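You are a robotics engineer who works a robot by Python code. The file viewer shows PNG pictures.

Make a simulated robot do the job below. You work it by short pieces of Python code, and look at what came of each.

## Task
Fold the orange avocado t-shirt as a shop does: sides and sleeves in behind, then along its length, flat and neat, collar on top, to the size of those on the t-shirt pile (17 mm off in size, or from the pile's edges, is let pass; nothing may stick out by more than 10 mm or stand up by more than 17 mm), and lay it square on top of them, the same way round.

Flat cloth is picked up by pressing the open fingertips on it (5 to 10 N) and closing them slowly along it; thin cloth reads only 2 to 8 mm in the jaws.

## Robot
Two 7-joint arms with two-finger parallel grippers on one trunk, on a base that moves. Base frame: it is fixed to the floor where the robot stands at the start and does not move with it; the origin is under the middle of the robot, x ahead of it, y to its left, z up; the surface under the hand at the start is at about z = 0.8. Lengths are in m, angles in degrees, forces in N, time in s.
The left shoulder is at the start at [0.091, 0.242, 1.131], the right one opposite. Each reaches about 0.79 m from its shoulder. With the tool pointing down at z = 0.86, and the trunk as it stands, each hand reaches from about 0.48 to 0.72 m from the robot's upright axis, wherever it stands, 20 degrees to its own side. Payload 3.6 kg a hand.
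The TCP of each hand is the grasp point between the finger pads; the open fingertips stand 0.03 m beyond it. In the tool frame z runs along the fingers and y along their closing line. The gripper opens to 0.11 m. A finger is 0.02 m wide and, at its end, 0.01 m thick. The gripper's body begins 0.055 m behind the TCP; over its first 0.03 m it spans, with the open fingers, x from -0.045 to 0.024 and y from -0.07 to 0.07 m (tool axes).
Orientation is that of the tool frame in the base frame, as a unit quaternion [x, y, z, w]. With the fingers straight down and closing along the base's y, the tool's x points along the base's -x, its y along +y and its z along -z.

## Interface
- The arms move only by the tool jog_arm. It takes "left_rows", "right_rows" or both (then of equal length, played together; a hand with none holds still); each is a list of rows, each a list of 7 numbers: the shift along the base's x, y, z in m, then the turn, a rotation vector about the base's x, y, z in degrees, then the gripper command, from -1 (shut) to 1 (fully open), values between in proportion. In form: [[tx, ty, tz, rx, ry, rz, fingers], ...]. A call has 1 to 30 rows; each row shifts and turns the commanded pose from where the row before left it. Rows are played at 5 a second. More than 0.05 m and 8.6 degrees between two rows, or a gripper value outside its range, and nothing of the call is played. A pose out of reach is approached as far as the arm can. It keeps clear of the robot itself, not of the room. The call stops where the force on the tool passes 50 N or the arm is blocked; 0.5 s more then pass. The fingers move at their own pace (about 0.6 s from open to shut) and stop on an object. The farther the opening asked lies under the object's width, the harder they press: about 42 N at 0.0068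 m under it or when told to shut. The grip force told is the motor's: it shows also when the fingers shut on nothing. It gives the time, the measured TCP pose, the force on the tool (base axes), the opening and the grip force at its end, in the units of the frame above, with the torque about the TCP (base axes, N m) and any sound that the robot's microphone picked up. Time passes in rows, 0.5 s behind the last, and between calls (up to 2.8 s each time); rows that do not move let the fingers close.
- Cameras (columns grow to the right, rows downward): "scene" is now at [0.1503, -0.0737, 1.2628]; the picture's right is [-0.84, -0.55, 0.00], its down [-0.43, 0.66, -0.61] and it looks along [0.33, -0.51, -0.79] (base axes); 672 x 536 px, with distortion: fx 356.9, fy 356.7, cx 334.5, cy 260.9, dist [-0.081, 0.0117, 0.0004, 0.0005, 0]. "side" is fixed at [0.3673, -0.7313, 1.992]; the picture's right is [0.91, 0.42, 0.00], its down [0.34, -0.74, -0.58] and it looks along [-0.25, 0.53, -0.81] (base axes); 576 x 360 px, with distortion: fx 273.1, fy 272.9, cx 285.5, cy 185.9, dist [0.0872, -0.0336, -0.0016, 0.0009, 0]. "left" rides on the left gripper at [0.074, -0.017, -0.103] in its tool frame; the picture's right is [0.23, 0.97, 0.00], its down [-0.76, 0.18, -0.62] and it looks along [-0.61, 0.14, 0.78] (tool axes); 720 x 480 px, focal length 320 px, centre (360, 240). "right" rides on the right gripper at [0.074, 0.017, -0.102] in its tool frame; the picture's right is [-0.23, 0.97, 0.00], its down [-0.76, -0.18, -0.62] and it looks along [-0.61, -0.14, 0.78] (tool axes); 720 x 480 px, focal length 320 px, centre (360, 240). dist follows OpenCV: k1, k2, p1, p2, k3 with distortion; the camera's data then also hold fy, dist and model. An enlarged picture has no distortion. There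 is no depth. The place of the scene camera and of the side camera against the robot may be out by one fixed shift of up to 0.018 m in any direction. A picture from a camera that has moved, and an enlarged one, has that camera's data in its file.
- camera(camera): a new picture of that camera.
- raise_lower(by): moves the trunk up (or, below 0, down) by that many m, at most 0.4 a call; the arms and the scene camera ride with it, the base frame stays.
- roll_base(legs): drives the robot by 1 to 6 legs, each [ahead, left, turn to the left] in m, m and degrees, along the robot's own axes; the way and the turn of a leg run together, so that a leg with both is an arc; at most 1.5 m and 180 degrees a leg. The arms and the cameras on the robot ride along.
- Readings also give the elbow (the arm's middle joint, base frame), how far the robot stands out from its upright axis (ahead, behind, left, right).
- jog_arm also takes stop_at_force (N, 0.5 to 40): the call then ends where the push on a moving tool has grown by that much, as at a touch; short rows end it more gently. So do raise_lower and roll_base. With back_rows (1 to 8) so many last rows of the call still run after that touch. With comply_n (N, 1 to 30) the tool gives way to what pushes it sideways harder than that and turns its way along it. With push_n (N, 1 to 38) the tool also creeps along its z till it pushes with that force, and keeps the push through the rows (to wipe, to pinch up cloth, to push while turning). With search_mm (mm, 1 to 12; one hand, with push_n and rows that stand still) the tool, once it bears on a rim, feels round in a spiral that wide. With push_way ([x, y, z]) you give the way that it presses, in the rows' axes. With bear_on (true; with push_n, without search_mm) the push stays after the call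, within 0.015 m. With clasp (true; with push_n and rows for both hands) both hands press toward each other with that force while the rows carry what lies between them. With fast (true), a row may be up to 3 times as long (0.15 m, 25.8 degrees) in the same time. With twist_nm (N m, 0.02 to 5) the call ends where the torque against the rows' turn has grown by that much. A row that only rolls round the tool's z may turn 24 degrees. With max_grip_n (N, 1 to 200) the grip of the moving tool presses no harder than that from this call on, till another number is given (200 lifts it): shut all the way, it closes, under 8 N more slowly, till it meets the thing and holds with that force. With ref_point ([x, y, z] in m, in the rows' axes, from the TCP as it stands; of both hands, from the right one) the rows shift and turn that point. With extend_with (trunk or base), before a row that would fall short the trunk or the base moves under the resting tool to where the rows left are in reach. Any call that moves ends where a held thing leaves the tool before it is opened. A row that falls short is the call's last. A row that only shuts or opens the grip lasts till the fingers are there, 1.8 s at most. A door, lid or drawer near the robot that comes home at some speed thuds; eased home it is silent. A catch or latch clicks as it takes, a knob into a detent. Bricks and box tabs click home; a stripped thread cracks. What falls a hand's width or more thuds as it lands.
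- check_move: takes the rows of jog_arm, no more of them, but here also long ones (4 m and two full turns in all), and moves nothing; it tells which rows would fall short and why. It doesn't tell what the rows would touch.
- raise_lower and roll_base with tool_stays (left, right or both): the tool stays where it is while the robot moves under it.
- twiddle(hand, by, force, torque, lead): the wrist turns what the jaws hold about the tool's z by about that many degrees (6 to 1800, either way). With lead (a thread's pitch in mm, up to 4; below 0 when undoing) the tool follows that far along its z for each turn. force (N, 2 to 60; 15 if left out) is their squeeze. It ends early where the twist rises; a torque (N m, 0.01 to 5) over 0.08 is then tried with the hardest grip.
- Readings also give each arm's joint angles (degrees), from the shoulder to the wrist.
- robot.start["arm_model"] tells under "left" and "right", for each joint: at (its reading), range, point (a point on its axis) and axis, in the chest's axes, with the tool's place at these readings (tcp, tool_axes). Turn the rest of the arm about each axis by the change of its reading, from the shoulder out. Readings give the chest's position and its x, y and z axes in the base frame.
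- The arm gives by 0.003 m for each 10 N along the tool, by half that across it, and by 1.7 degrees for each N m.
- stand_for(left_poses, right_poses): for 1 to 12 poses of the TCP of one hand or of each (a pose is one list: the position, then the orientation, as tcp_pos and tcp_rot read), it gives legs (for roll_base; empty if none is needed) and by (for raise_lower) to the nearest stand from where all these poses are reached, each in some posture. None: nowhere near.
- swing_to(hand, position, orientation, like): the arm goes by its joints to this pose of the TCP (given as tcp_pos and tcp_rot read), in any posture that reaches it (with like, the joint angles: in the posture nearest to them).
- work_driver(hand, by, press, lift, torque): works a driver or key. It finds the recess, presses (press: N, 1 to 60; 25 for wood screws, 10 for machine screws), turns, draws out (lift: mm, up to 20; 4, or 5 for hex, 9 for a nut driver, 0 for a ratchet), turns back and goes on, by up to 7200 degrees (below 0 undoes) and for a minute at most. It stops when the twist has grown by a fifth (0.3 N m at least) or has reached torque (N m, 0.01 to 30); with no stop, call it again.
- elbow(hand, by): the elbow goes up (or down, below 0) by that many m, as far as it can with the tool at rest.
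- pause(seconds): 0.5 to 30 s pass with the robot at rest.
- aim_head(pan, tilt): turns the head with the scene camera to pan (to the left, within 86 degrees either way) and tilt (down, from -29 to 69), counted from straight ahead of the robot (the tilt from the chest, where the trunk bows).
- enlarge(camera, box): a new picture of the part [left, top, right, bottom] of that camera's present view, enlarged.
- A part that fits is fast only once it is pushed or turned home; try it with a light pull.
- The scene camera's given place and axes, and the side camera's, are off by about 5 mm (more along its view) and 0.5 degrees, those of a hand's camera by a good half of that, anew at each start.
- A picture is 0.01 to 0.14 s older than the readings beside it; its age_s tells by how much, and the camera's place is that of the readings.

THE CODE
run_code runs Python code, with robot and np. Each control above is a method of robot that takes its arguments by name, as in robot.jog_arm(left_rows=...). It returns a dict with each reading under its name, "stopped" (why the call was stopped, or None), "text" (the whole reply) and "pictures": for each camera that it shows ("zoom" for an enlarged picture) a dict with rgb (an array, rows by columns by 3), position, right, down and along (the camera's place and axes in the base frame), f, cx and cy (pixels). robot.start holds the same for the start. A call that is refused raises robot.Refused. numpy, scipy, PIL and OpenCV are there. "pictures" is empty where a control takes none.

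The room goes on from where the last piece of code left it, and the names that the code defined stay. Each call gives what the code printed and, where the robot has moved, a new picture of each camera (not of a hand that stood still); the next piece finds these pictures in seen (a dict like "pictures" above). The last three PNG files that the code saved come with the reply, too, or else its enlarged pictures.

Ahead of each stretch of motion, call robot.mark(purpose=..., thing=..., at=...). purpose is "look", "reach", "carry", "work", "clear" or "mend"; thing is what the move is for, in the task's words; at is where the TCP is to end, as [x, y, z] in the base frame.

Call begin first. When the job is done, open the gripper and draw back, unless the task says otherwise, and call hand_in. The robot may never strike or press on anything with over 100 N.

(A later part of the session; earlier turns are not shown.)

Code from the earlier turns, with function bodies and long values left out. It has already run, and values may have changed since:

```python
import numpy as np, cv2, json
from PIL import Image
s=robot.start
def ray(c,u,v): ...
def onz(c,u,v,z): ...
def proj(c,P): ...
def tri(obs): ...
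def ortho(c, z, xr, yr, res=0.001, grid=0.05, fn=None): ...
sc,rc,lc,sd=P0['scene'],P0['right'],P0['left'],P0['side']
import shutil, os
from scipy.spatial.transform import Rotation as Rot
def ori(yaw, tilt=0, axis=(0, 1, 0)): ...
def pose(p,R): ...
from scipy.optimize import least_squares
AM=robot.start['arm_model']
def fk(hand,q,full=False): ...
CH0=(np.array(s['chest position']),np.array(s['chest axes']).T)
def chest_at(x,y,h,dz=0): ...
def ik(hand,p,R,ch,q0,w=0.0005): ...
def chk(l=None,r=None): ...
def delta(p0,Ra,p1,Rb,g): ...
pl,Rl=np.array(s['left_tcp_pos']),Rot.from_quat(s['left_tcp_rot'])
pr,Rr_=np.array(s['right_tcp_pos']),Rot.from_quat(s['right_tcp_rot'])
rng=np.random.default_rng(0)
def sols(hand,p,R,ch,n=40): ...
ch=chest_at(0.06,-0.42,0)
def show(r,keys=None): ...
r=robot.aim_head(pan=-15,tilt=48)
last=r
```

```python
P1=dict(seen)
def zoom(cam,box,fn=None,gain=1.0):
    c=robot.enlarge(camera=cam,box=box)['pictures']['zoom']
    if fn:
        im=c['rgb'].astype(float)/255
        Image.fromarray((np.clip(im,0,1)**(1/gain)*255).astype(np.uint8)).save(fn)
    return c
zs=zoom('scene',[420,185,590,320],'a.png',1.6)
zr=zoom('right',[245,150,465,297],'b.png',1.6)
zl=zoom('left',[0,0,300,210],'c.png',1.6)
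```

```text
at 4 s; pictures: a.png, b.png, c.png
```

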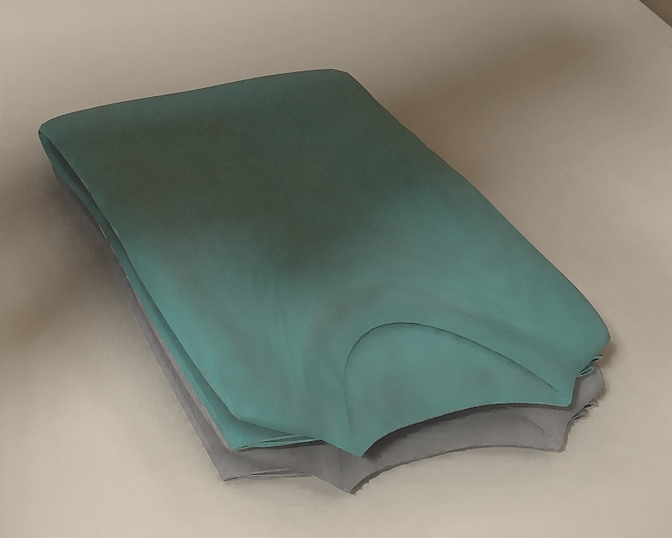

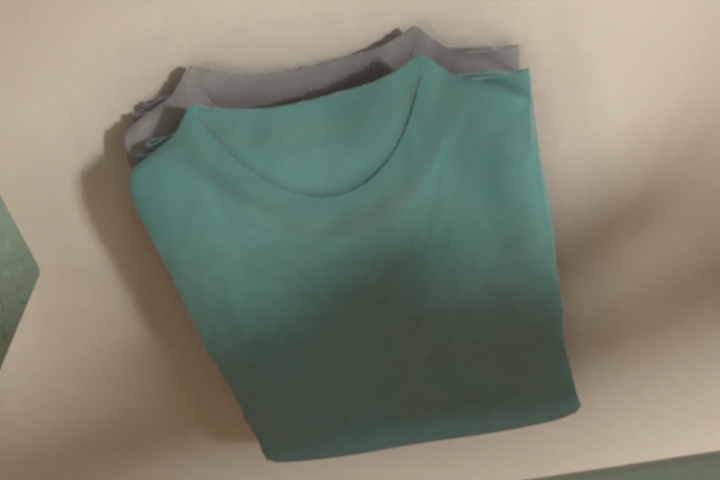

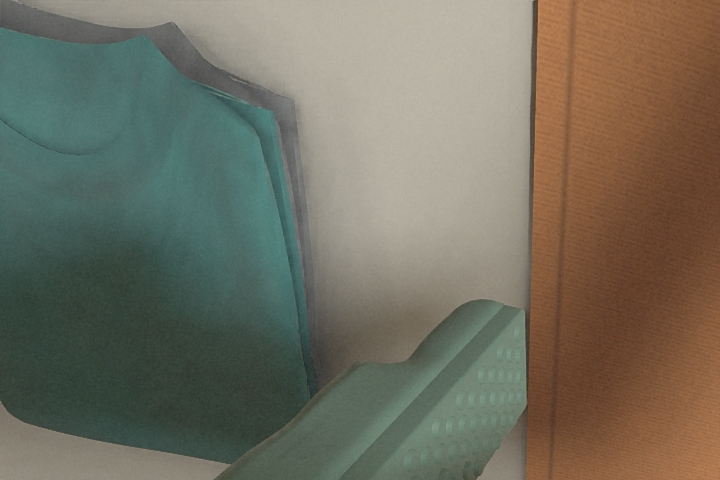

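```python
z0s=dict(position=sc['position'],right=sc['right'],down=sc['down'],along=sc['along'],f=1629.6,cx=215.1,cy=1048.4)
z0r=dict(position=rc['position'],right=rc['right'],down=rc['down'],along=rc['along'],f=1281.1,cx=1320.0,cy=80.0)
z0s2=dict(z0s,f=759.6,cx=528.6,cy=373.4)
s1,r1,l1=P1['scene'],P1['right'],P1['left']
OB={
 'teal collar L':[('scene',zs,361,457),('right',zr,421,55),('left',zl,146,35),('scene',z0s,449,343),('right',z0r,390,128)],
 'teal collar R':[('scene',zs,570,406),('right',zr,190,104),('scene',z0s,538,253),('right',z0r,186,167)],
 'grey collar L':[('scene',zs,351,493),('right',zr,413,26),('left',zl,173,22),('scene',z0s,452,382)],
 'grey collar R':[('scene',zs,563,451),('right',zr,190,66),('scene',z0s,546,303),('right',z0r,205,122)],
 'teal hem L':[('scene',zs,232,451),('right',zr,528,69),('left',zl,273,111),('scene',z0s,373,381),('right',z0r,521,136)],
 'grey hem L':[('scene',zs,222,480),('right',zr,518,45),('left',zl,293,98),('scene',z0s,373,420),('right',z0r,539,101)],
 'teal shoulder L':[('scene',zs,238,418),('left',zl,256,131),('scene',z0s,365,354),('right',z0r,514,167)],
 'teal far L':[('scene',zs,40,129),('right',zr,580,407)],
 'teal far R':[('scene',zs,342,70),('right',zr,270,460),('left',zl,14,418),('scene',z0s,235,126)],
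 'hem near':[('scene',sc,385,167),('right',rc,194,175),('scene',s1,441,393),('right',r1,491,58)],
 'hem far':[('scene',sc,268,117),('scene',s1,372,227),('right',r1,480,263),('left',l1,231,223)],
 'pit':[('scene',sc,226,213),('right',rc,401,236),('left',lc,130,148),('scene',s1,218,328),('right',r1,701,149),('left',l1,446,174)],
 'collar far':[('scene',sc,133,257),('right',rc,497,246),('left',lc,251,208),('scene',s1,117,318)],
 'collar near':[('scene',sc,174,290),('left',lc,257,142),('scene',s1,104,380),('left',l1,570,168)],
 'armpit near':[('scene',sc,307,247),('right',rc,369,143),('scene',s1,244,438),('left',l1,489,31)],
 'sleeve near low':[('scene',sc,328,250),('right',rc,354,120),('scene',s1,257,465)],
 'sleeve far up':[('scene',sc,121,178),('scene',s1,193,220),('left',l1,414,300),('right',r1,662,275)],
}
for k,v in OB.items(): print(k,tri([a[1:] for a in v]))
def adj(c,x):
    # x: shift (cam axes, m), rot (cam axes, rad)
    M=np.array([c['right'],c['down'],c['along']],float).T
    M2=M@Rot.from_rotvec(x[3:6]).as_matrix()
    return dict(c,position=np.array(c['position'])+M@x[:3],right=M2[:,0],down=M2[:,1],along=M2[:,2])
names=list(OB); idx={'scene':0,'left':1,'right':2}
X0=np.array([tri([a[1:] for a in OB[k]])[0] for k in names])
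def res(x):
    out=[]
    for i,k in enumerate(names):
        X=x[18+3*i:21+3*i]
        for cn,c,u,v in OB[k]:
            c2=adj(c,x[6*idx[cn]:6*idx[cn]+6]); uv=proj(c2,X)
            out+=list((uv-[u,v])/c['f']*340/0.8)
    sig=np.r_[[0.01]*3,[0.009]*3,[0.004]*3,[0.006]*3,[0.004]*3,[0.006]*3]
    return np.r_[out,x[:18]/sig]
sol=least_squares(res,np.r_[np.zeros(18),X0.ravel()],loss='soft_l1')
CAL={k:sol.x[6*i:6*i+6] for k,i in idx.items()}
print(np.sqrt(np.mean(sol.fun**2)));
for k in CAL: print(k,CAL[k][:3]*1000,np.degrees(CAL[k][3:]))
PT={k:sol.x[18+3*i:21+3*i] for i,k in enumerate(names)}
for k in PT: print(k,PT[k])
ortho(adj(s1,CAL['scene']),0.803,(0.25,0.9),(-1.0,-0.12),0.001,fn='a.png')
ortho(adj(zr,CAL['right']),0.835,(0.45,0.78),(-1.0,-0.68),0.0005,grid=0.02,fn='b.png')
ortho(adj(zs,CAL['scene']),0.835,(0.45,0.78),(-1.0,-0.68),0.0005,grid=0.02,fn='c.png')
```

```text
teal collar L (array([ 0.481, -0.79 ,  0.83 ]), [0.0023, 0.0055, 0.0055, 0.0034, 0.0061])
teal collar R (array([ 0.483, -0.89 ,  0.831]), [0.0043, 0.0036, 0.0047, 0.0062])
grey collar L (array([ 0.476, -0.793,  0.809]), [0.001, 0.0067, 0.0041, 0.0018])
grey collar R (array([ 0.476, -0.892,  0.807]), [0.0051, 0.0046, 0.0056, 0.0064])
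teal hem L (array([ 0.501, -0.748,  0.823]), [0.0017, 0.0052, 0.0051, 0.0039, 0.0061])
grey hem L (array([ 0.5  , -0.749,  0.802]), [0.001, 0.0053, 0.0058, 0.0036, 0.0058])
teal shoulder L (array([ 0.504, -0.745,  0.839]), [0.0018, 0.0026, 0.0036, 0.0066])
teal far L (array([ 0.693, -0.75 ,  0.837]), [0.0016, 0.0016])
teal far R (array([ 0.687, -0.914,  0.842]), [0.0012, 0.0045, 0.0029, 0.0024])
hem near (array([ 0.394, -0.632,  0.799]), [0.0037, 0.004, 0.0035, 0.0029])
hem far (array([ 0.717, -0.645,  0.806]), [0.0029, 0.0012, 0.0032, 0.0023])
pit (array([ 0.567, -0.351,  0.806]), [0.0007, 0.0034, 0.0059, 0.0021, 0.0051, 0.0028])
collar far (array([ 0.628, -0.193,  0.804]), [0.003, 0.0035, 0.0044, 0.0013])
collar near (array([ 0.519, -0.186,  0.806]), [0.0014, 0.0032, 0.0038, 0.0008])
armpit near (array([ 0.4  , -0.369,  0.806]), [0.0037, 0.005, 0.0008, 0.0026])
sleeve near low (array([ 0.367, -0.382,  0.804]), [0.0029, 0.0041, 0.002])
sleeve far up (array([ 0.834, -0.31 ,  0.8  ]), [0.0008, 0.0033, 0.0054, 0.0029])
0.5383399735208749
scene [-0.362 -0.626  2.977] [ 0.103 -0.362 -0.318]
left [0.944 4.4   4.618] [-0.083 -0.017 -0.469]
right [ 3.937 -2.356 -5.969] [-0.113 -0.086  0.093]
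teal collar L [ 0.485 -0.787  0.83 ]
teal collar R [ 0.486 -0.888  0.829]
grey collar L [ 0.481 -0.79   0.809]
grey collar R [ 0.478 -0.888  0.808]
teal hem L [ 0.504 -0.745  0.824]
grey hem L [ 0.503 -0.747  0.803]
teal shoulder L [ 0.512 -0.747  0.835]
teal far L [ 0.697 -0.745  0.836]
teal far R [ 0.697 -0.915  0.838]
hem near [ 0.394 -0.628  0.802]
hem far [ 0.722 -0.641  0.807]
pit [ 0.57  -0.347  0.808]
collar far [ 0.629 -0.19   0.806]
collar near [ 0.524 -0.184  0.805]
armpit near [ 0.403 -0.368  0.803]
sleeve near low [ 0.368 -0.38   0.805]
sleeve far up [ 0.836 -0.306  0.801]
at 4 s; pictures: a.png, b.png, c.png
```

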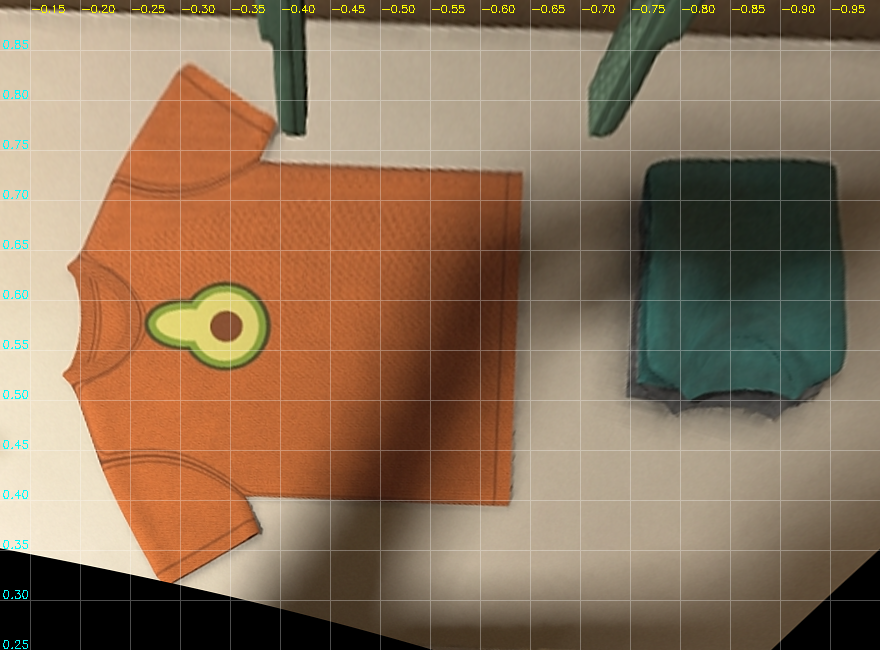

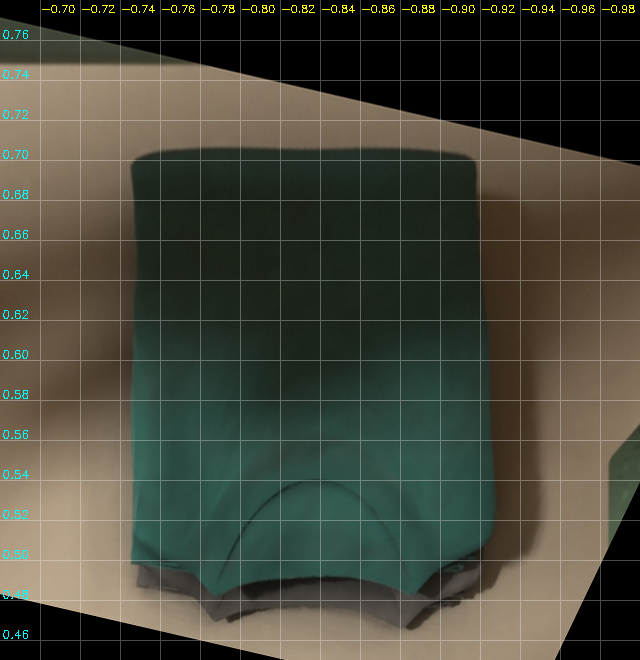

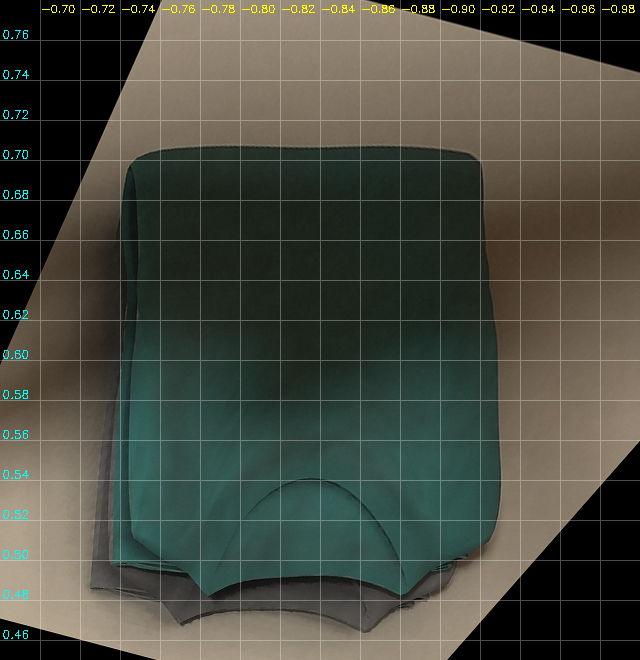

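```python
import importlib.util, scipy
print([ (n,shutil.which(n)) for n in ('gcc','cc','g++','clang')], [(n,importlib.util.find_spec(n) is not None) for n in ('numba','matplotlib')], scipy.__version__, np.__version__)
za=zoom('scene',[400,330,460,410],'a.png',1.3)
zb=zoom('scene',[160,200,260,280],'b.png',1.2)
```

```text
[('gcc', None), ('cc', None), ('g++', None), ('clang', None)] [('numba', False), ('matplotlib', False)] 1.16.1 2.3.5
at 4 s; pictures: a.png, b.png
```

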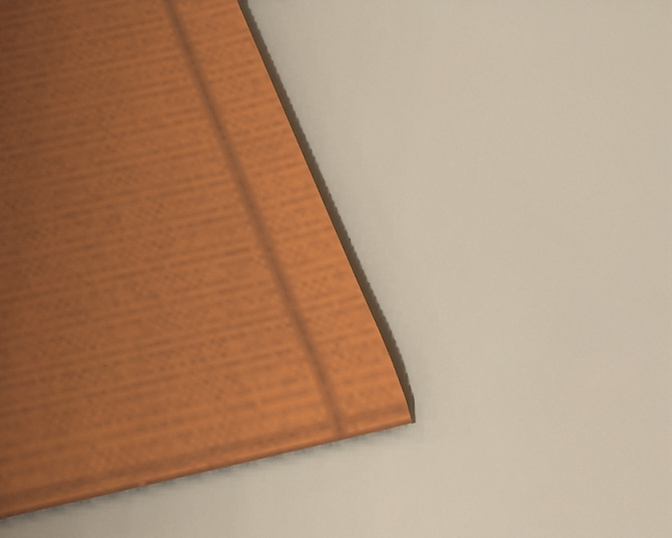

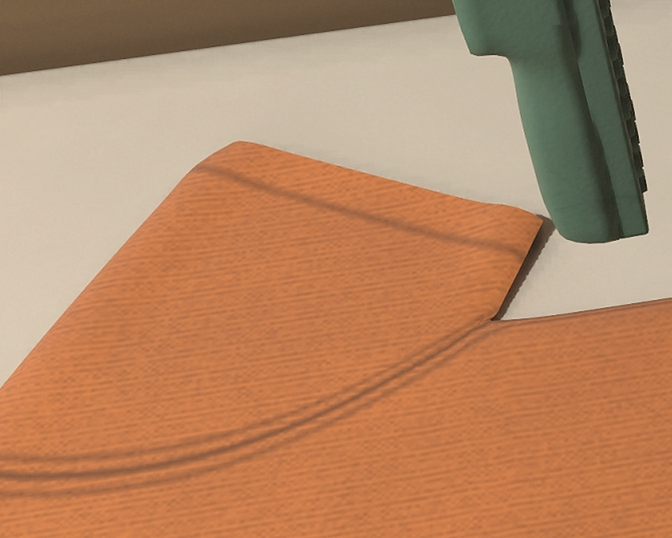

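```python
C0=np.array([0.5765,-0.187]); ev=np.array([-0.039,-0.99924]); eu=np.array([0.99924,-0.039]); YAW=-2.24
def uv(u,v,z): return np.r_[C0+u*eu+v*ev,z]
def G(w): return float(np.clip(2*w/0.11-1,-1,1))
def cur(hand,r=None):
    r=r or last; return np.array(r[hand+'_tcp_pos']),Rot.from_quat(r[hand+'_tcp_rot'])
def rows_from(p0,Ra,poses):
    out=[]
    for p,R,g in poses:
        out.append(delta(p0,Ra,p,R,g)); p0,Ra=np.array(p),R
    return out
def ease(n): t=np.arange(1,n+1)/n; return 0.5*t+0.5*(3*t*t-2*t**3)
def line(p0,Ra,g0,p1,Rb,g1,n,via=None):
    rv=(Rb*Ra.inv()).as_rotvec(); out=[]
    for t in ease(n):
        p=(1-t)*np.array(p0)+t*np.array(p1) if via is None else (1-t)**2*np.array(p0)+2*t*(1-t)*np.array(via)+t*t*np.array(p1)
        out.append((p,Rot.from_rotvec(rv*t)*Ra,g0+(g1-g0)*t))
    return out
def chest(r=None):
    r=r or last; return (np.array(r['chest position']),np.array(r['chest axes']).T)
UF=0.092
RS=ori(90+YAW)
pl,Rl=cur('left')
Lrows=rows_from(pl,Rl,line(pl,Rl,1,uv(UF,0.042,0.90),RS,G(0.045),15,via=(0.62,-0.26,1.06)))
print(chk(Lrows))
ch=chest()
qR,e1,e2=ik('right',uv(UF,0.432,0.91),RS,ch,np.array([92,30,-95,71,112,-95,-19.]))
print(qR,e1,e2)
q0=np.array(last['right_joint angles'])
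for t in np.linspace(0,1,9):
    P,T,pts=fk('right',q0+(qR-q0)*t,True); print(ch[0]+ch[1]@P,(ch[1]@T)[:,2],ch[0]+ch[1]@pts[3])
```

```text
every row is in reach
[ 100.78    32.369  -94.923   77.674  122.413 -102.219  -10.83 ] 0.00013659148311002524 1.3997008852924407e-05
[ 0.371 -0.784  1.123] [-0.002  0.004 -1.   ] [ 0.108 -0.904  1.326]
[ 0.398 -0.819  1.104] [ 0.084  0.179 -0.98 ] [ 0.108 -0.942  1.264]
[ 0.43  -0.838  1.068] [ 0.126  0.321 -0.939] [ 0.128 -0.966  1.202]
[ 0.468 -0.833  1.023] [ 0.118  0.424 -0.898] [ 0.166 -0.974  1.147]
[ 0.51  -0.805  0.979] [ 0.07   0.476 -0.877] [ 0.219 -0.966  1.106]
[ 0.55  -0.759  0.943] [ 0.001  0.466 -0.885] [ 0.278 -0.943  1.084]
[ 0.586 -0.707  0.918] [-0.057  0.382 -0.923] [ 0.338 -0.907  1.081]
[ 0.619 -0.659  0.906] [-0.067  0.222 -0.973] [ 0.39  -0.86   1.096]
[ 0.652 -0.622  0.91 ] [ 0.  0. -1.] [ 0.429 -0.805  1.126]
at 4 s; pictures: scene, side
```

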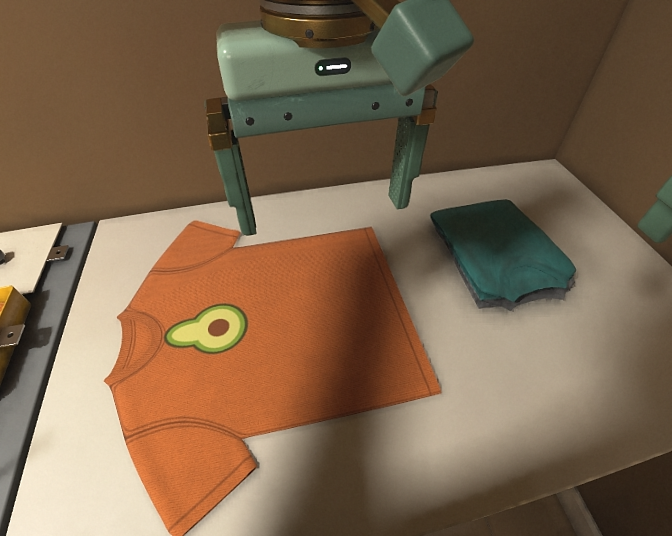

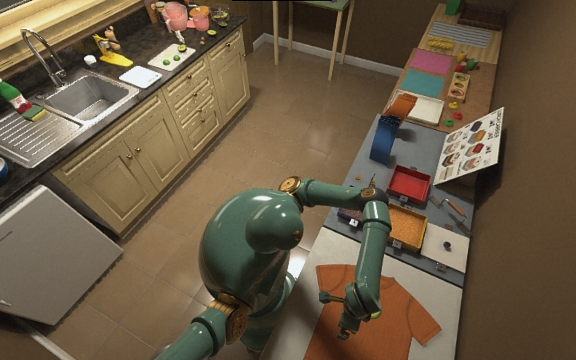

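```python
robot.mark(purpose='reach',thing='orange t-shirt, far shoulder on the fold line',at=uv(UF,0.042,0.90).tolist())
r=robot.jog_arm(left_rows=Lrows); print(r['stopped'])
robot.mark(purpose='reach',thing='orange t-shirt, hem on the far fold line',at=uv(UF,0.432,0.915).tolist())
r=robot.swing_to(hand='right',position=uv(UF,0.432,0.915).tolist(),orientation=RS.as_quat().tolist(),like=[92,32,-92,77,115,-100,-15])
last=r; show(r)
```

```text
None
stopped None
time_s 11.7
left_tcp_pos [0.6672, -0.2327, 0.8995]
left_tcp_rot [-0.694, 0.72, 0.001, 0.001]
left_ft_force [0.1, -0.2, 0.4]
left_finger_gap 0.045
left_grasp_force 0.0
left_joint angles [106.7, 27.3, -107.5, 72.2, -108.3, 92.3, -76.3]
left_elbow [0.4419, -0.0609, 1.149]
right_tcp_pos [0.6517, -0.6226, 0.9148]
right_tcp_rot [-0.693, 0.721, -0.001, 0.0]
right_ft_force [0.1, -0.1, 0.1]
right_finger_gap 0.1101
right_grasp_force 0.0
right_joint angles [98.5, 32.7, -90.1, 78.2, 121.6, -106.5, -8.6]
right_elbow [0.428, -0.806, 1.117]
robot x, y, heading [0.0581, -0.4185, -0.3]
chest position [0.1321, -0.4198, 1.1349]
stands out [0.66, 0.28, 0.44, 0.45]
at 12 s; pictures: scene, right, left, side
```

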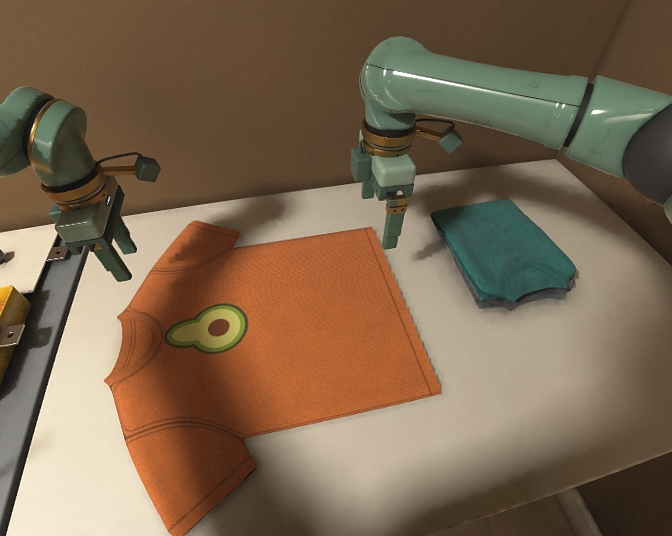

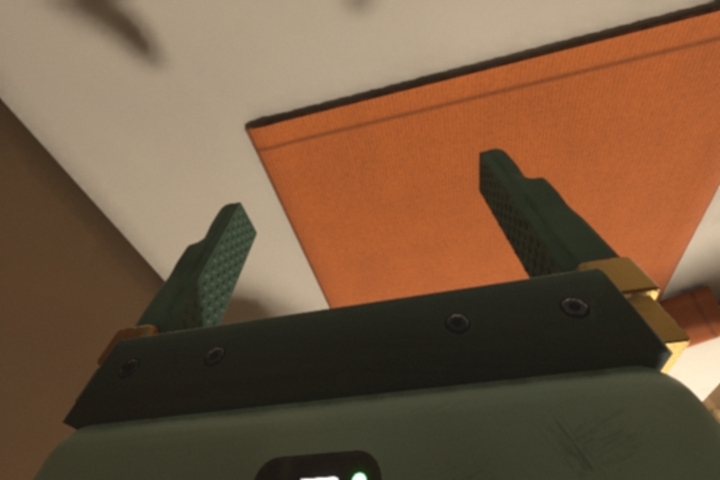

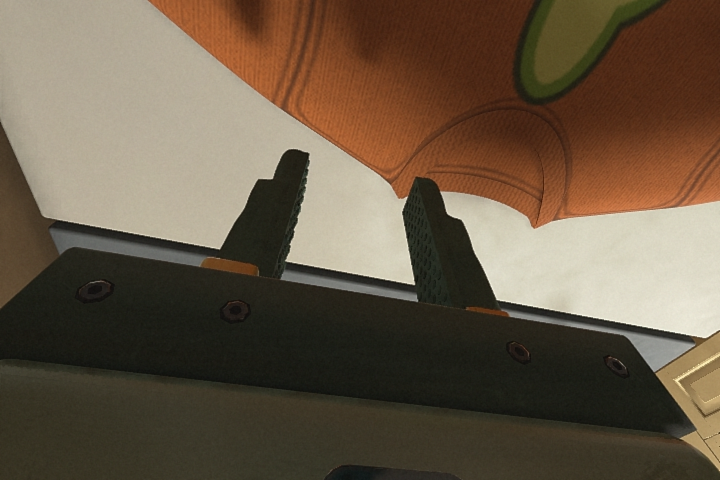

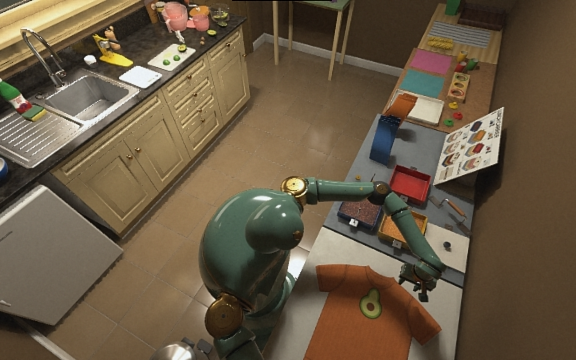

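```python
P2=dict(seen)
def foot(im,c,p,R,w,z,col=(0,255,0)):
    M=R.as_matrix()
    for sg in (-1,1):
        pts=np.array([[*(np.array(p)+M[:,0]*a+M[:,1]*sg*(w/2+b))[:2],z] for a,b in((-.01,0),(.01,0),(.01,.01),(-.01,.01))])
        cv2.polylines(im,[proj(c,pts).round().astype(np.int32)],True,col,1)
for h,v,fn in (('left',0.042,'a.png'),('right',0.432,'b.png')):
    c=P2[h]; im=c['rgb'].copy()
    foot(im,c,uv(UF,v,0),RS,0.045,0.803,(0,255,255)); foot(im,adj(c,CAL[h]),uv(UF,v,0),RS,0.045,0.803)
    Image.fromarray(im).save(fn)
for h,pts in (('left',[(399,198),(535,228)]),('right',[(247,128)])):
    for u,v in pts: print(h,onz(P2[h],u,v,0.804),onz(adj(P2[h],CAL[h]),u,v,0.804))
# fingertip corners as a check of the hand cameras
for h,w in (('left',0.045),('right',0.11)):
    p,R=cur(h); M=R.as_matrix()
    pts=np.array([p+M@[a,sg*w/2,0.03] for sg in(-1,1) for a in(-.01,.01)])
    print(h,proj(P2[h],pts).round(0).tolist(),proj(adj(P2[h],CAL[h]),pts).round(0).tolist())
```

```text
left [ 0.631 -0.196  0.804] [ 0.63  -0.19   0.804]
left [ 0.522 -0.19   0.804] [ 0.521 -0.185  0.804]
right [ 0.725 -0.644  0.804] [ 0.721 -0.647  0.804]
left [[309.0, 200.0], [315.0, 162.0], [398.0, 217.0], [411.0, 183.0]] [[306.0, 188.0], [312.0, 148.0], [398.0, 208.0], [412.0, 171.0]]
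right [[261.0, 228.0], [244.0, 195.0], [481.0, 185.0], [481.0, 145.0]] [[258.0, 233.0], [241.0, 201.0], [469.0, 191.0], [468.0, 153.0]]
at 12 s; pictures: a.png, b.png
```

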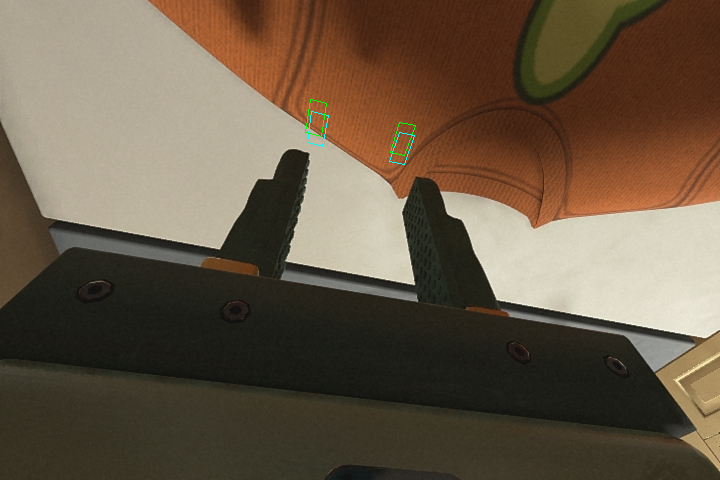

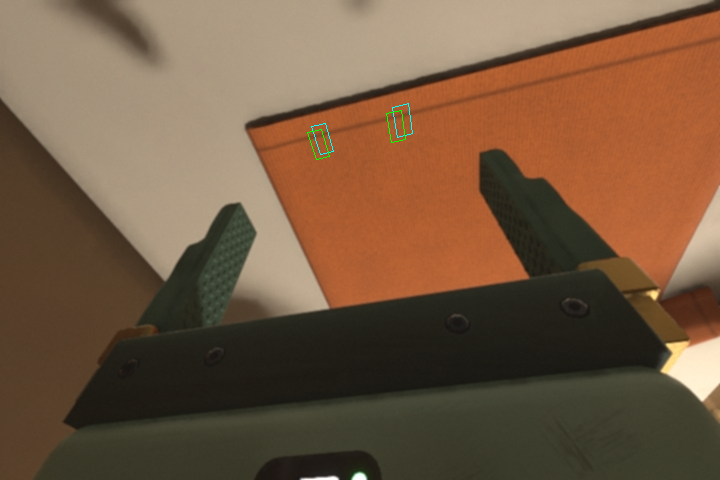

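```python
def go(Lp=None,Rp=None,start=None,check=True,**kw):
    global last
    args={}
    st=start or {}
    if Lp is not None: args['left_rows']=rows_from(*st.get('left',cur('left')),Lp)
    if Rp is not None: args['right_rows']=rows_from(*st.get('right',cur('right')),Rp)
    if check:
        t=robot.check_move(**args)['text']
        if 'every row is in reach' not in t:
            print('NOT MOVED:',t); return None
    last=robot.jog_arm(**args,**kw); return last
def brief(r=None):
    r=r or last
    print('t',r['time_s'],'stopped',r['stopped'])
    for h in('left','right'):
        print(' ',h,r[h+'_tcp_pos'],'F',r[h+'_ft_force'],'M',r[h+'_moment'],'gap',r[h+'_finger_gap'],'grip',r[h+'_grasp_force'],r[h+'_joint angles'])
VL,VR=0.047,0.435
g45=G(0.045)
pl,Rl=cur('left'); pr,Rr_=cur('right')
robot.mark(purpose='reach',thing='orange t-shirt, far fold line at shoulder and hem',at=uv(UF,VL,0.832).tolist())
Lp=line(pl,Rl,g45,uv(UF,VL,0.842),RS,g45,6); Rp=line(pr,Rr_,1,uv(UF,VR,0.842),RS,g45,6)
Rp=[(p,R,max(g45,1-0.35*(i+1))) for i,(p,R,g) in enumerate(Rp)]
if go(Lp,Rp):
    brief()
    still=[[0,0,0,0,0,0,g45]]*7
    last=robot.jog_arm(left_rows=still,right_rows=still,push_n=7)
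    print(last['text'])
```

```text
t 14.0 stopped None
  left [0.6656, -0.2384, 0.8435] F [0.0, -0.4, 0.3] M [0.05, 0.01, 0.0] gap 0.045 grip 0.1 [100.4, 25.5, -107.6, 69.7, -109.7, 86.5, -73.7]
  right [0.6511, -0.6249, 0.8425] F [0.0, 0.1, 0.1] M [-0.03, 0.0, 0.01] gap 0.045 grip 0.1 [90.2, 31.6, -89.8, 75.1, 112.5, -98.8, -13.7]
time_s: 15.6
left_tcp_pos: [0.6658, -0.2384, 0.8284]
left_tcp_rot: [-0.693, 0.721, 0.001, 0.001]
left_ft_force: [-0.5, 0.9, 8.4]
left_mean force: [0.17, -0.06, 1.19]
left_moment: [0.06, 0.17, -0.02]
left_finger_gap: 0.045
left_grasp_force: 0.0
left_joint angles: [98.5, 24.8, -107.7, 68.0, -109.9, 84.9, -73.8]
left_elbow: [0.446, -0.073, 1.108]
right_tcp_pos: [0.6512, -0.6251, 0.8297]
right_tcp_rot: [-0.693, 0.721, -0.001, 0.0]
right_ft_force: [0.4, -1.1, 6.5]
right_mean force: [0.1, -0.35, 1.73]
right_moment: [-0.02, 0.0, 0.01]
right_finger_gap: 0.045
right_grasp_force: 0.1
right_joint angles: [88.6, 31.1, -89.6, 73.8, 110.7, -97.3, -14.9]
right_elbow: [0.4249, -0.798, 1.069]
left joints allow a turn about the tool's z of: [100.0, -270.0]
right joints allow a turn about the tool's z of: [210.0, -160.0]
trunk travel left (down, up): [-0.248, 0.515]
robot x, y, heading: [0.058, -0.4185, -0.3]
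stands out: [0.66, 0.28, 0.42, 0.45]
chest position: [0.1307, -0.4198, 1.1353]
chest axes: [[0.9804, -0.0028, -0.1972], [0.0029, 1.0, 0.0], [0.1972, -0.0006, 0.9804]]
head pan, tilt: [-15.1, 48.1]
at 16 s; pictures: scene, right, left, side
```

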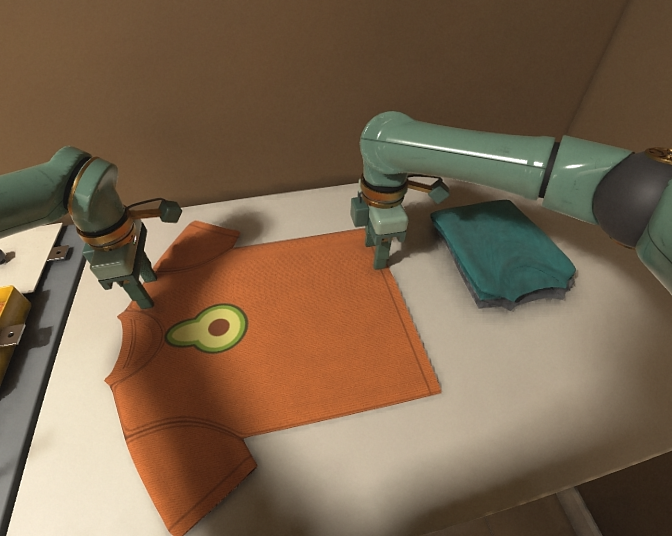

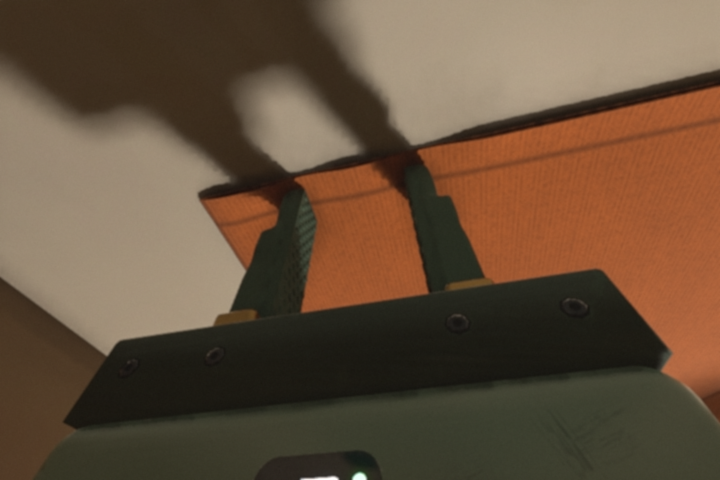

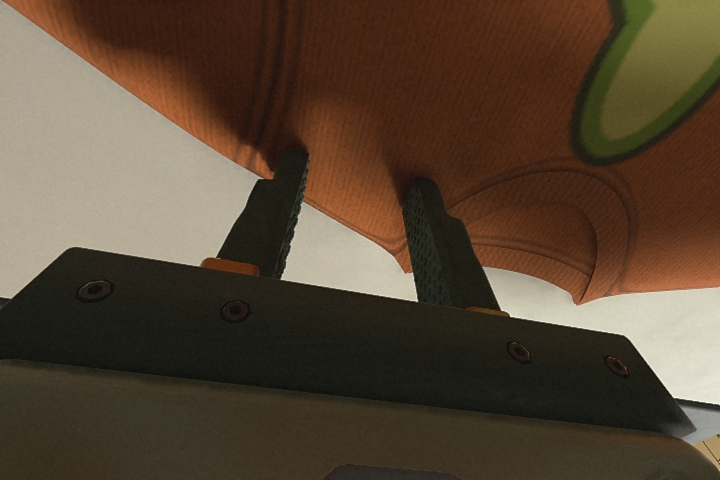

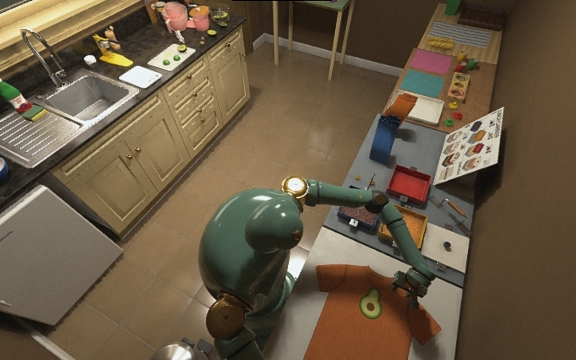

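```python
robot.mark(purpose='work',thing='pinch up the orange t-shirt on the far fold line',at=uv(UF-0.02,VL,0.829).tolist())
rows=[[-0.0022*eu[0],-0.0022*eu[1],0,0,0,0,G(0.045-0.005*(i+1))] for i in range(9)]+[[0,0,0,0,0,0,-1]]*2
last=robot.jog_arm(left_rows=rows,right_rows=rows,push_n=7)
brief()
zoom('right',[220,90,460,250],'a.png',1.5); zoom('left',[240,100,480,260],'b.png',1.8)
```

```text
t 18.2 stopped None
  left [0.6462, -0.2376, 0.8287] F [0.5, -2.1, 7.6] M [0.01, 0.03, 0.01] gap 0.0036 grip 13.3 [99.0, 28.4, -107.7, 75.7, -111.4, 83.8, -69.4]
  right [0.6325, -0.6237, 0.8299] F [1.7, 0.5, 5.9] M [-0.02, -0.01, 0.01] gap 0.0039 grip 10.1 [88.5, 34.1, -90.1, 80.5, 110.2, -96.8, -11.3]
at 18 s; pictures: scene, right, left, side, a.png, b.png
```

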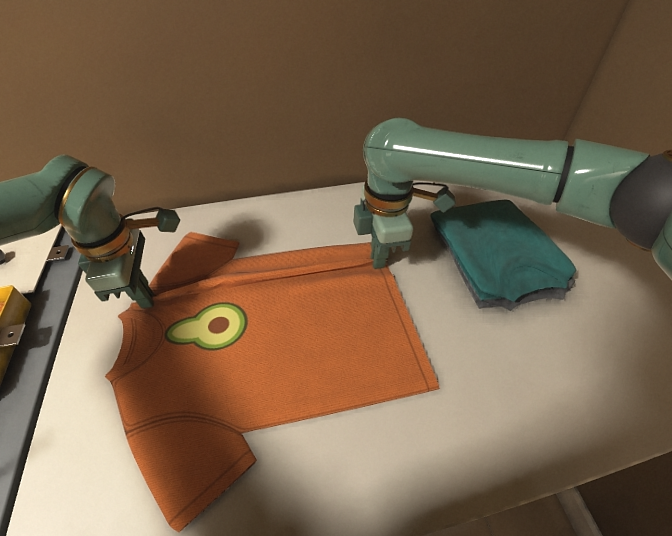

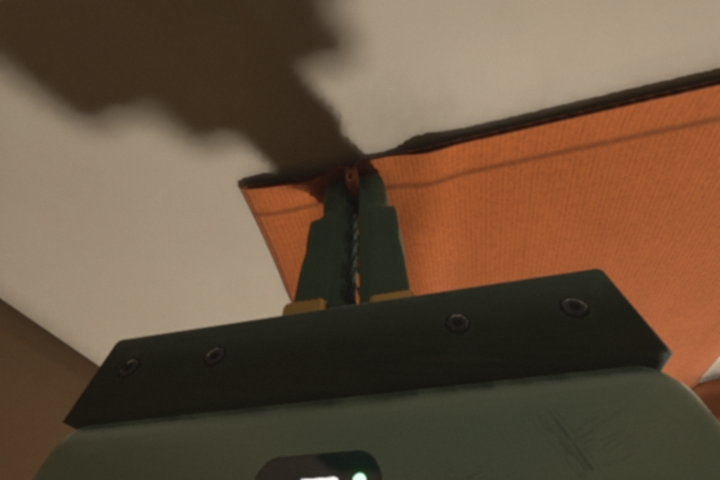

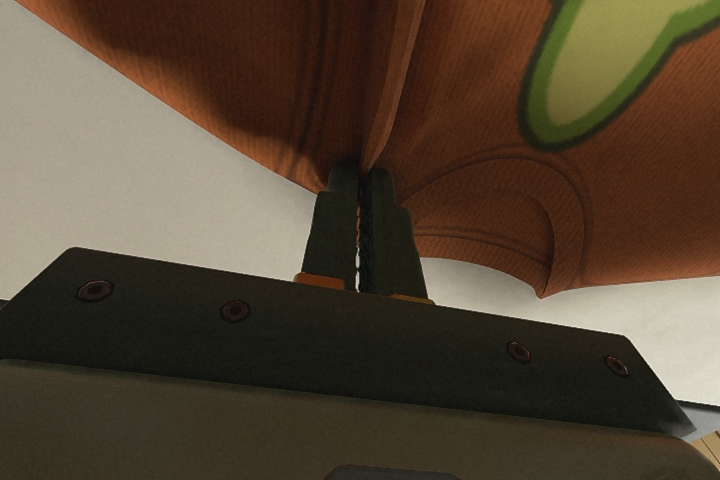

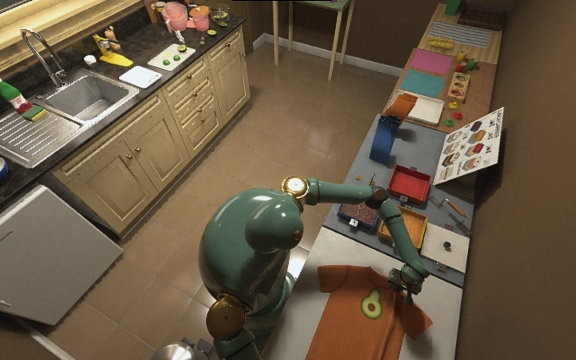

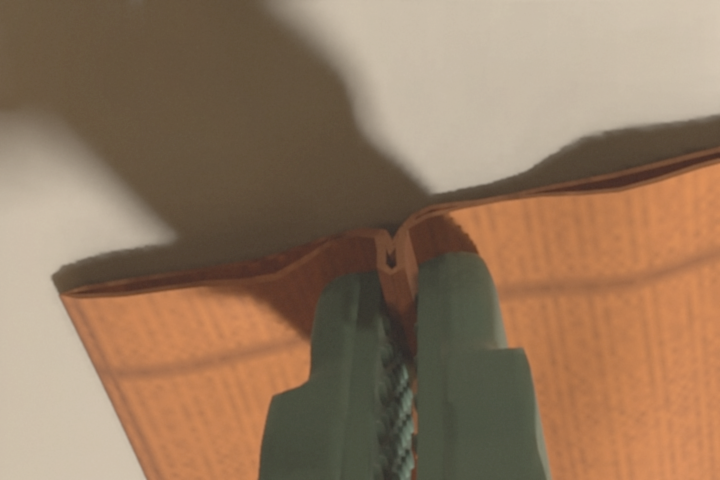

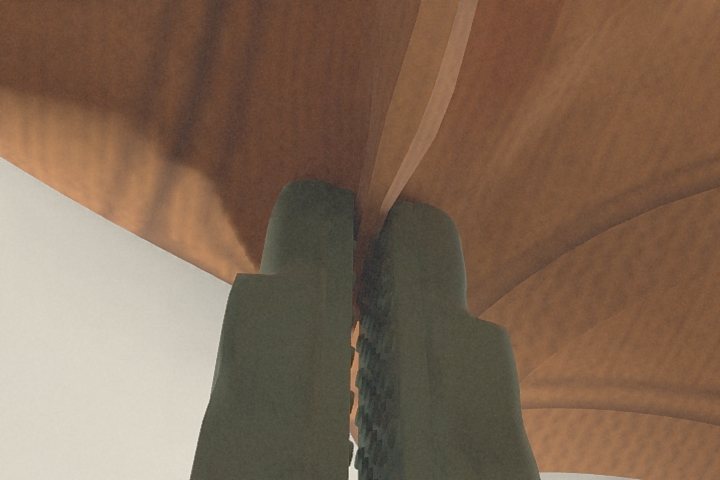

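```python
print('hem corner',onz(adj(seen['right'],CAL['right']),238,182,0.804),onz(seen['right'],238,182,0.804))
PL0,_=cur('left'); PR0,_=cur('right')
E=np.r_[eu,0]; V=np.r_[ev,0]; Z=np.array([0,0,1.])
def foldpose(P,d,h,ten,sg=1,tilt=0):
    # sg=+1: far side; d inward, h up, measured at the fingertips; tilt turns the fingers to point inward
    R=Rot.from_rotvec(-V*np.radians(tilt)*sg)*RS
    tip=P-0.03*Z-sg*E*d+Z*h+V*ten
    return (tip-0.03*R.as_matrix()[:,2],R,-1)
print(foldpose(PL0,0,0,0,1,20)[1].as_matrix()[:,2])
Lp=[];Rp=[]
for t in ease(13):
    h=0.172*t; d=0.148*t**1.15; ten=0.002*min(1,3*t)
    Lp.append(foldpose(PL0,d,h,-ten)); Rp.append(foldpose(PR0,d,h,ten))
robot.mark(purpose='work',thing='lift the far fold line of the orange t-shirt so that side and sleeve hang',at=Lp[-1][0].tolist())
go(Lp,Rp); brief()
zoom('side',[300,230,480,360],'a.png',1.3)
```

```text
hem corner [ 0.681 -0.648  0.804] [ 0.684 -0.645  0.804]
[-0.342  0.013 -0.94 ]
t 21.3 stopped None
  left [0.4979, -0.2288, 0.9971] F [0.2, -1.3, -0.1] M [0.05, 0.03, 0.0] gap 0.0036 grip 13.0 [121.9, 47.1, -103.4, 119.1, -108.9, 102.8, -54.2]
  right [0.4833, -0.6206, 0.9983] F [0.1, 0.7, -0.3] M [0.01, 0.01, 0.01] gap 0.0039 grip 10.3 [113.8, 50.4, -93.1, 122.4, 136.7, -111.8, 20.6]
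at 21 s; pictures: scene, right, left, side, a.png
```

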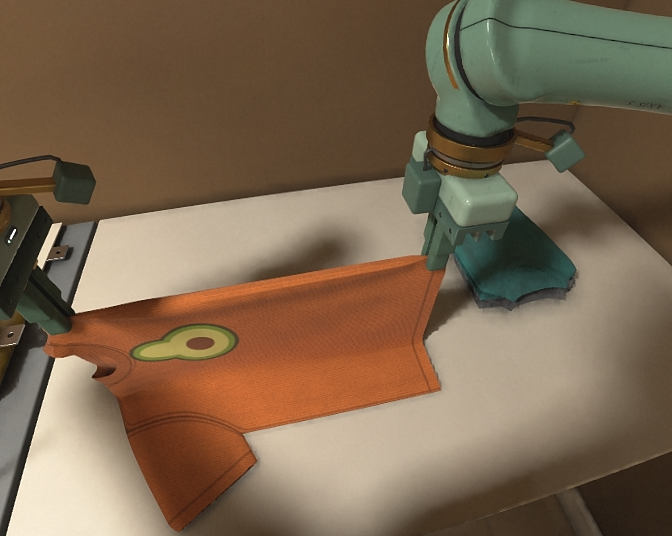

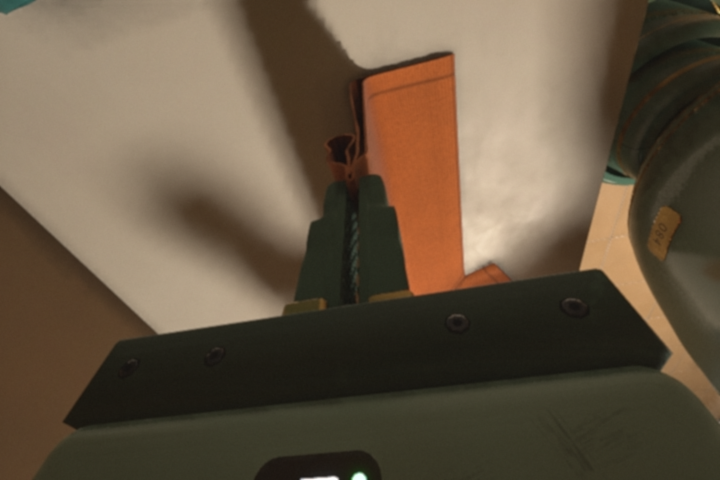

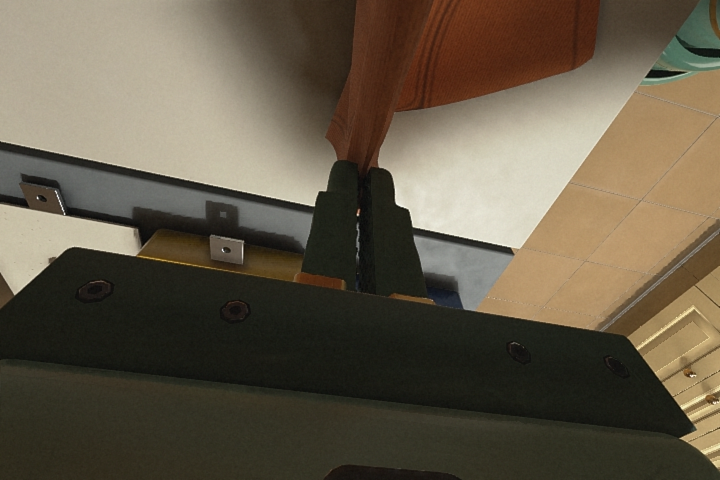

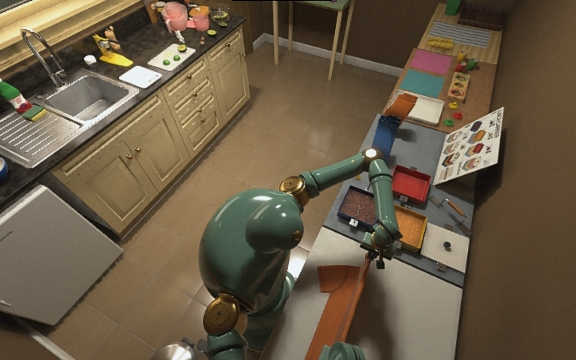

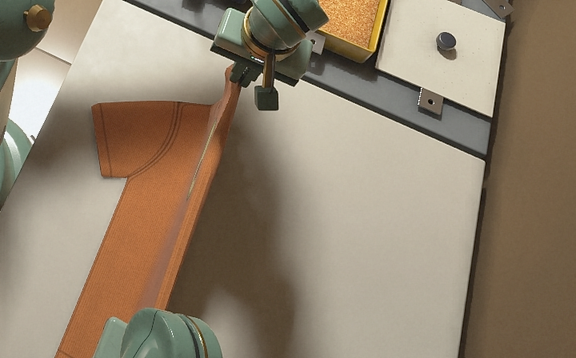

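```python
zoom('right',[270,40,480,200],'a.png',1.8); zoom('left',[260,0,500,180],'b.png',1.8); zoom('scene',[20,240,460,536],'c.png',1.4)
print(last['text'])
```

```text
time_s: 21.3
left_tcp_pos: [0.4979, -0.2288, 0.9971]
left_tcp_rot: [-0.695, 0.719, 0.003, -0.001]
left_ft_force: [0.2, -1.3, -0.1]
left_moment: [0.05, 0.03, 0.0]
left_finger_gap: 0.0036
left_grasp_force: 13.0
left_joint angles: [121.9, 47.1, -103.4, 119.1, -108.9, 102.8, -54.2]
left_elbow: [0.3728, 0.0308, 1.207]
right_tcp_pos: [0.4833, -0.6206, 0.9983]
right_tcp_rot: [-0.692, 0.722, 0.0, -0.003]
right_ft_force: [0.1, 0.7, -0.3]
right_moment: [0.01, 0.01, 0.01]
right_finger_gap: 0.0039
right_grasp_force: 10.3
right_joint angles: [113.8, 50.4, -93.1, 122.4, 136.7, -111.8, 20.6]
right_elbow: [0.3661, -0.884, 1.177]
left joints allow a turn about the tool's z of: [120.0, -260.0]
right joints allow a turn about the tool's z of: [180.0, -230.0]
trunk travel left (down, up): [-0.248, 0.515]
robot x, y, heading: [0.058, -0.4185, -0.3]
stands out: [0.5, 0.28, 0.52, 0.53]
chest position: [0.1321, -0.4198, 1.135]
chest axes: [[0.9801, -0.0029, -0.1986], [0.003, 1.0, 0.0], [0.1986, -0.0006, 0.9801]]
head pan, tilt: [-15.1, 48.1]
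at 22 s; pictures: a.png, b.png, c.png
```

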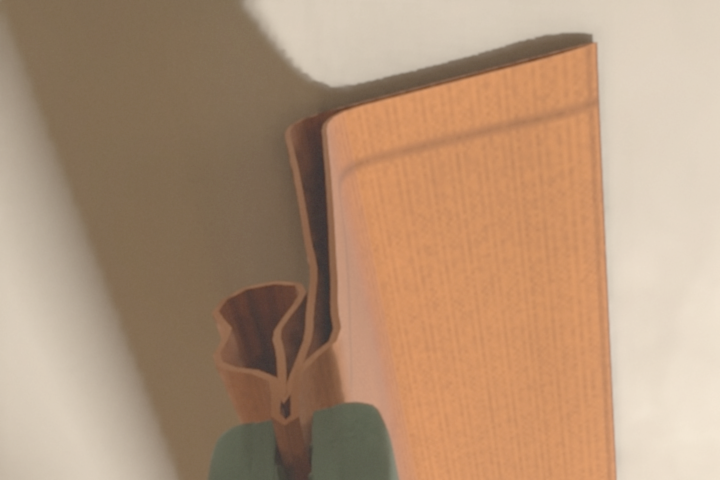

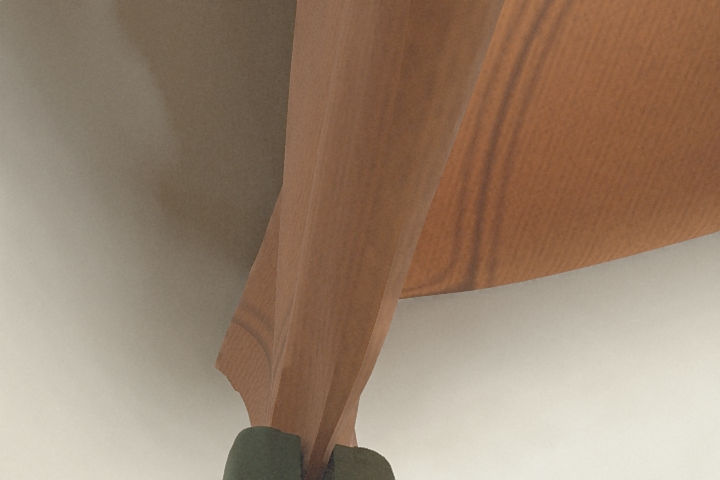

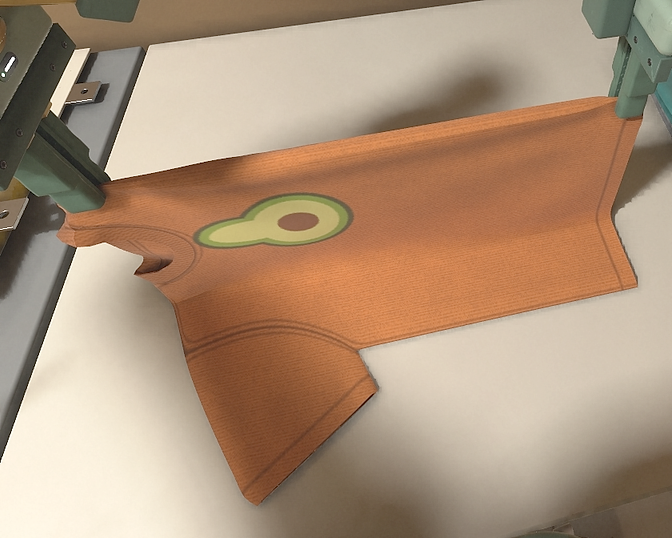

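```python
from scipy.interpolate import PchipInterpolator
def along(keys,n):
    K=np.array(keys,float); sN=np.r_[0,np.cumsum(np.linalg.norm(np.diff(K[:,:2],axis=0),axis=1))]; sN/=sN[-1]
    return PchipInterpolator(sN,K)(ease(n))
keys=[(0.148,0.169,0),(0.092,0.10,5),(0.045,0.048,13),(0.015,0.022,15),(-0.005,0.012,15),(-0.02,0.009,15)]
W=along(keys,22)
Lp=[foldpose(PL0,d,h,-0.003,1,tl) for d,h,tl in W]; Rp=[foldpose(PR0,d,h,0.003,1,tl) for d,h,tl in W]
robot.mark(purpose='work',thing='fold the far side and sleeve of the orange t-shirt in behind',at=Lp[-1][0].tolist())
go(Lp,Rp); brief()
zoom('right',[240,80,520,270],'a.png',1.8)
```

```text
t 27.2 stopped None
  left [0.6741, -0.2362, 0.8374] F [-0.3, -0.8, 0.1] M [0.01, -0.03, 0.01] gap 0.0036 grip 12.1 [97.7, 11.9, -112.5, 39.6, -100.6, 104.3, -100.3]
  right [0.6597, -0.6269, 0.8375] F [-0.4, 0.3, 0.0] M [0.02, -0.02, 0.0] gap 0.0039 grip 10.1 [90.5, 20.5, -90.4, 49.9, 129.8, -113.4, -21.8]
at 27 s; pictures: scene, right, left, side, a.png
```

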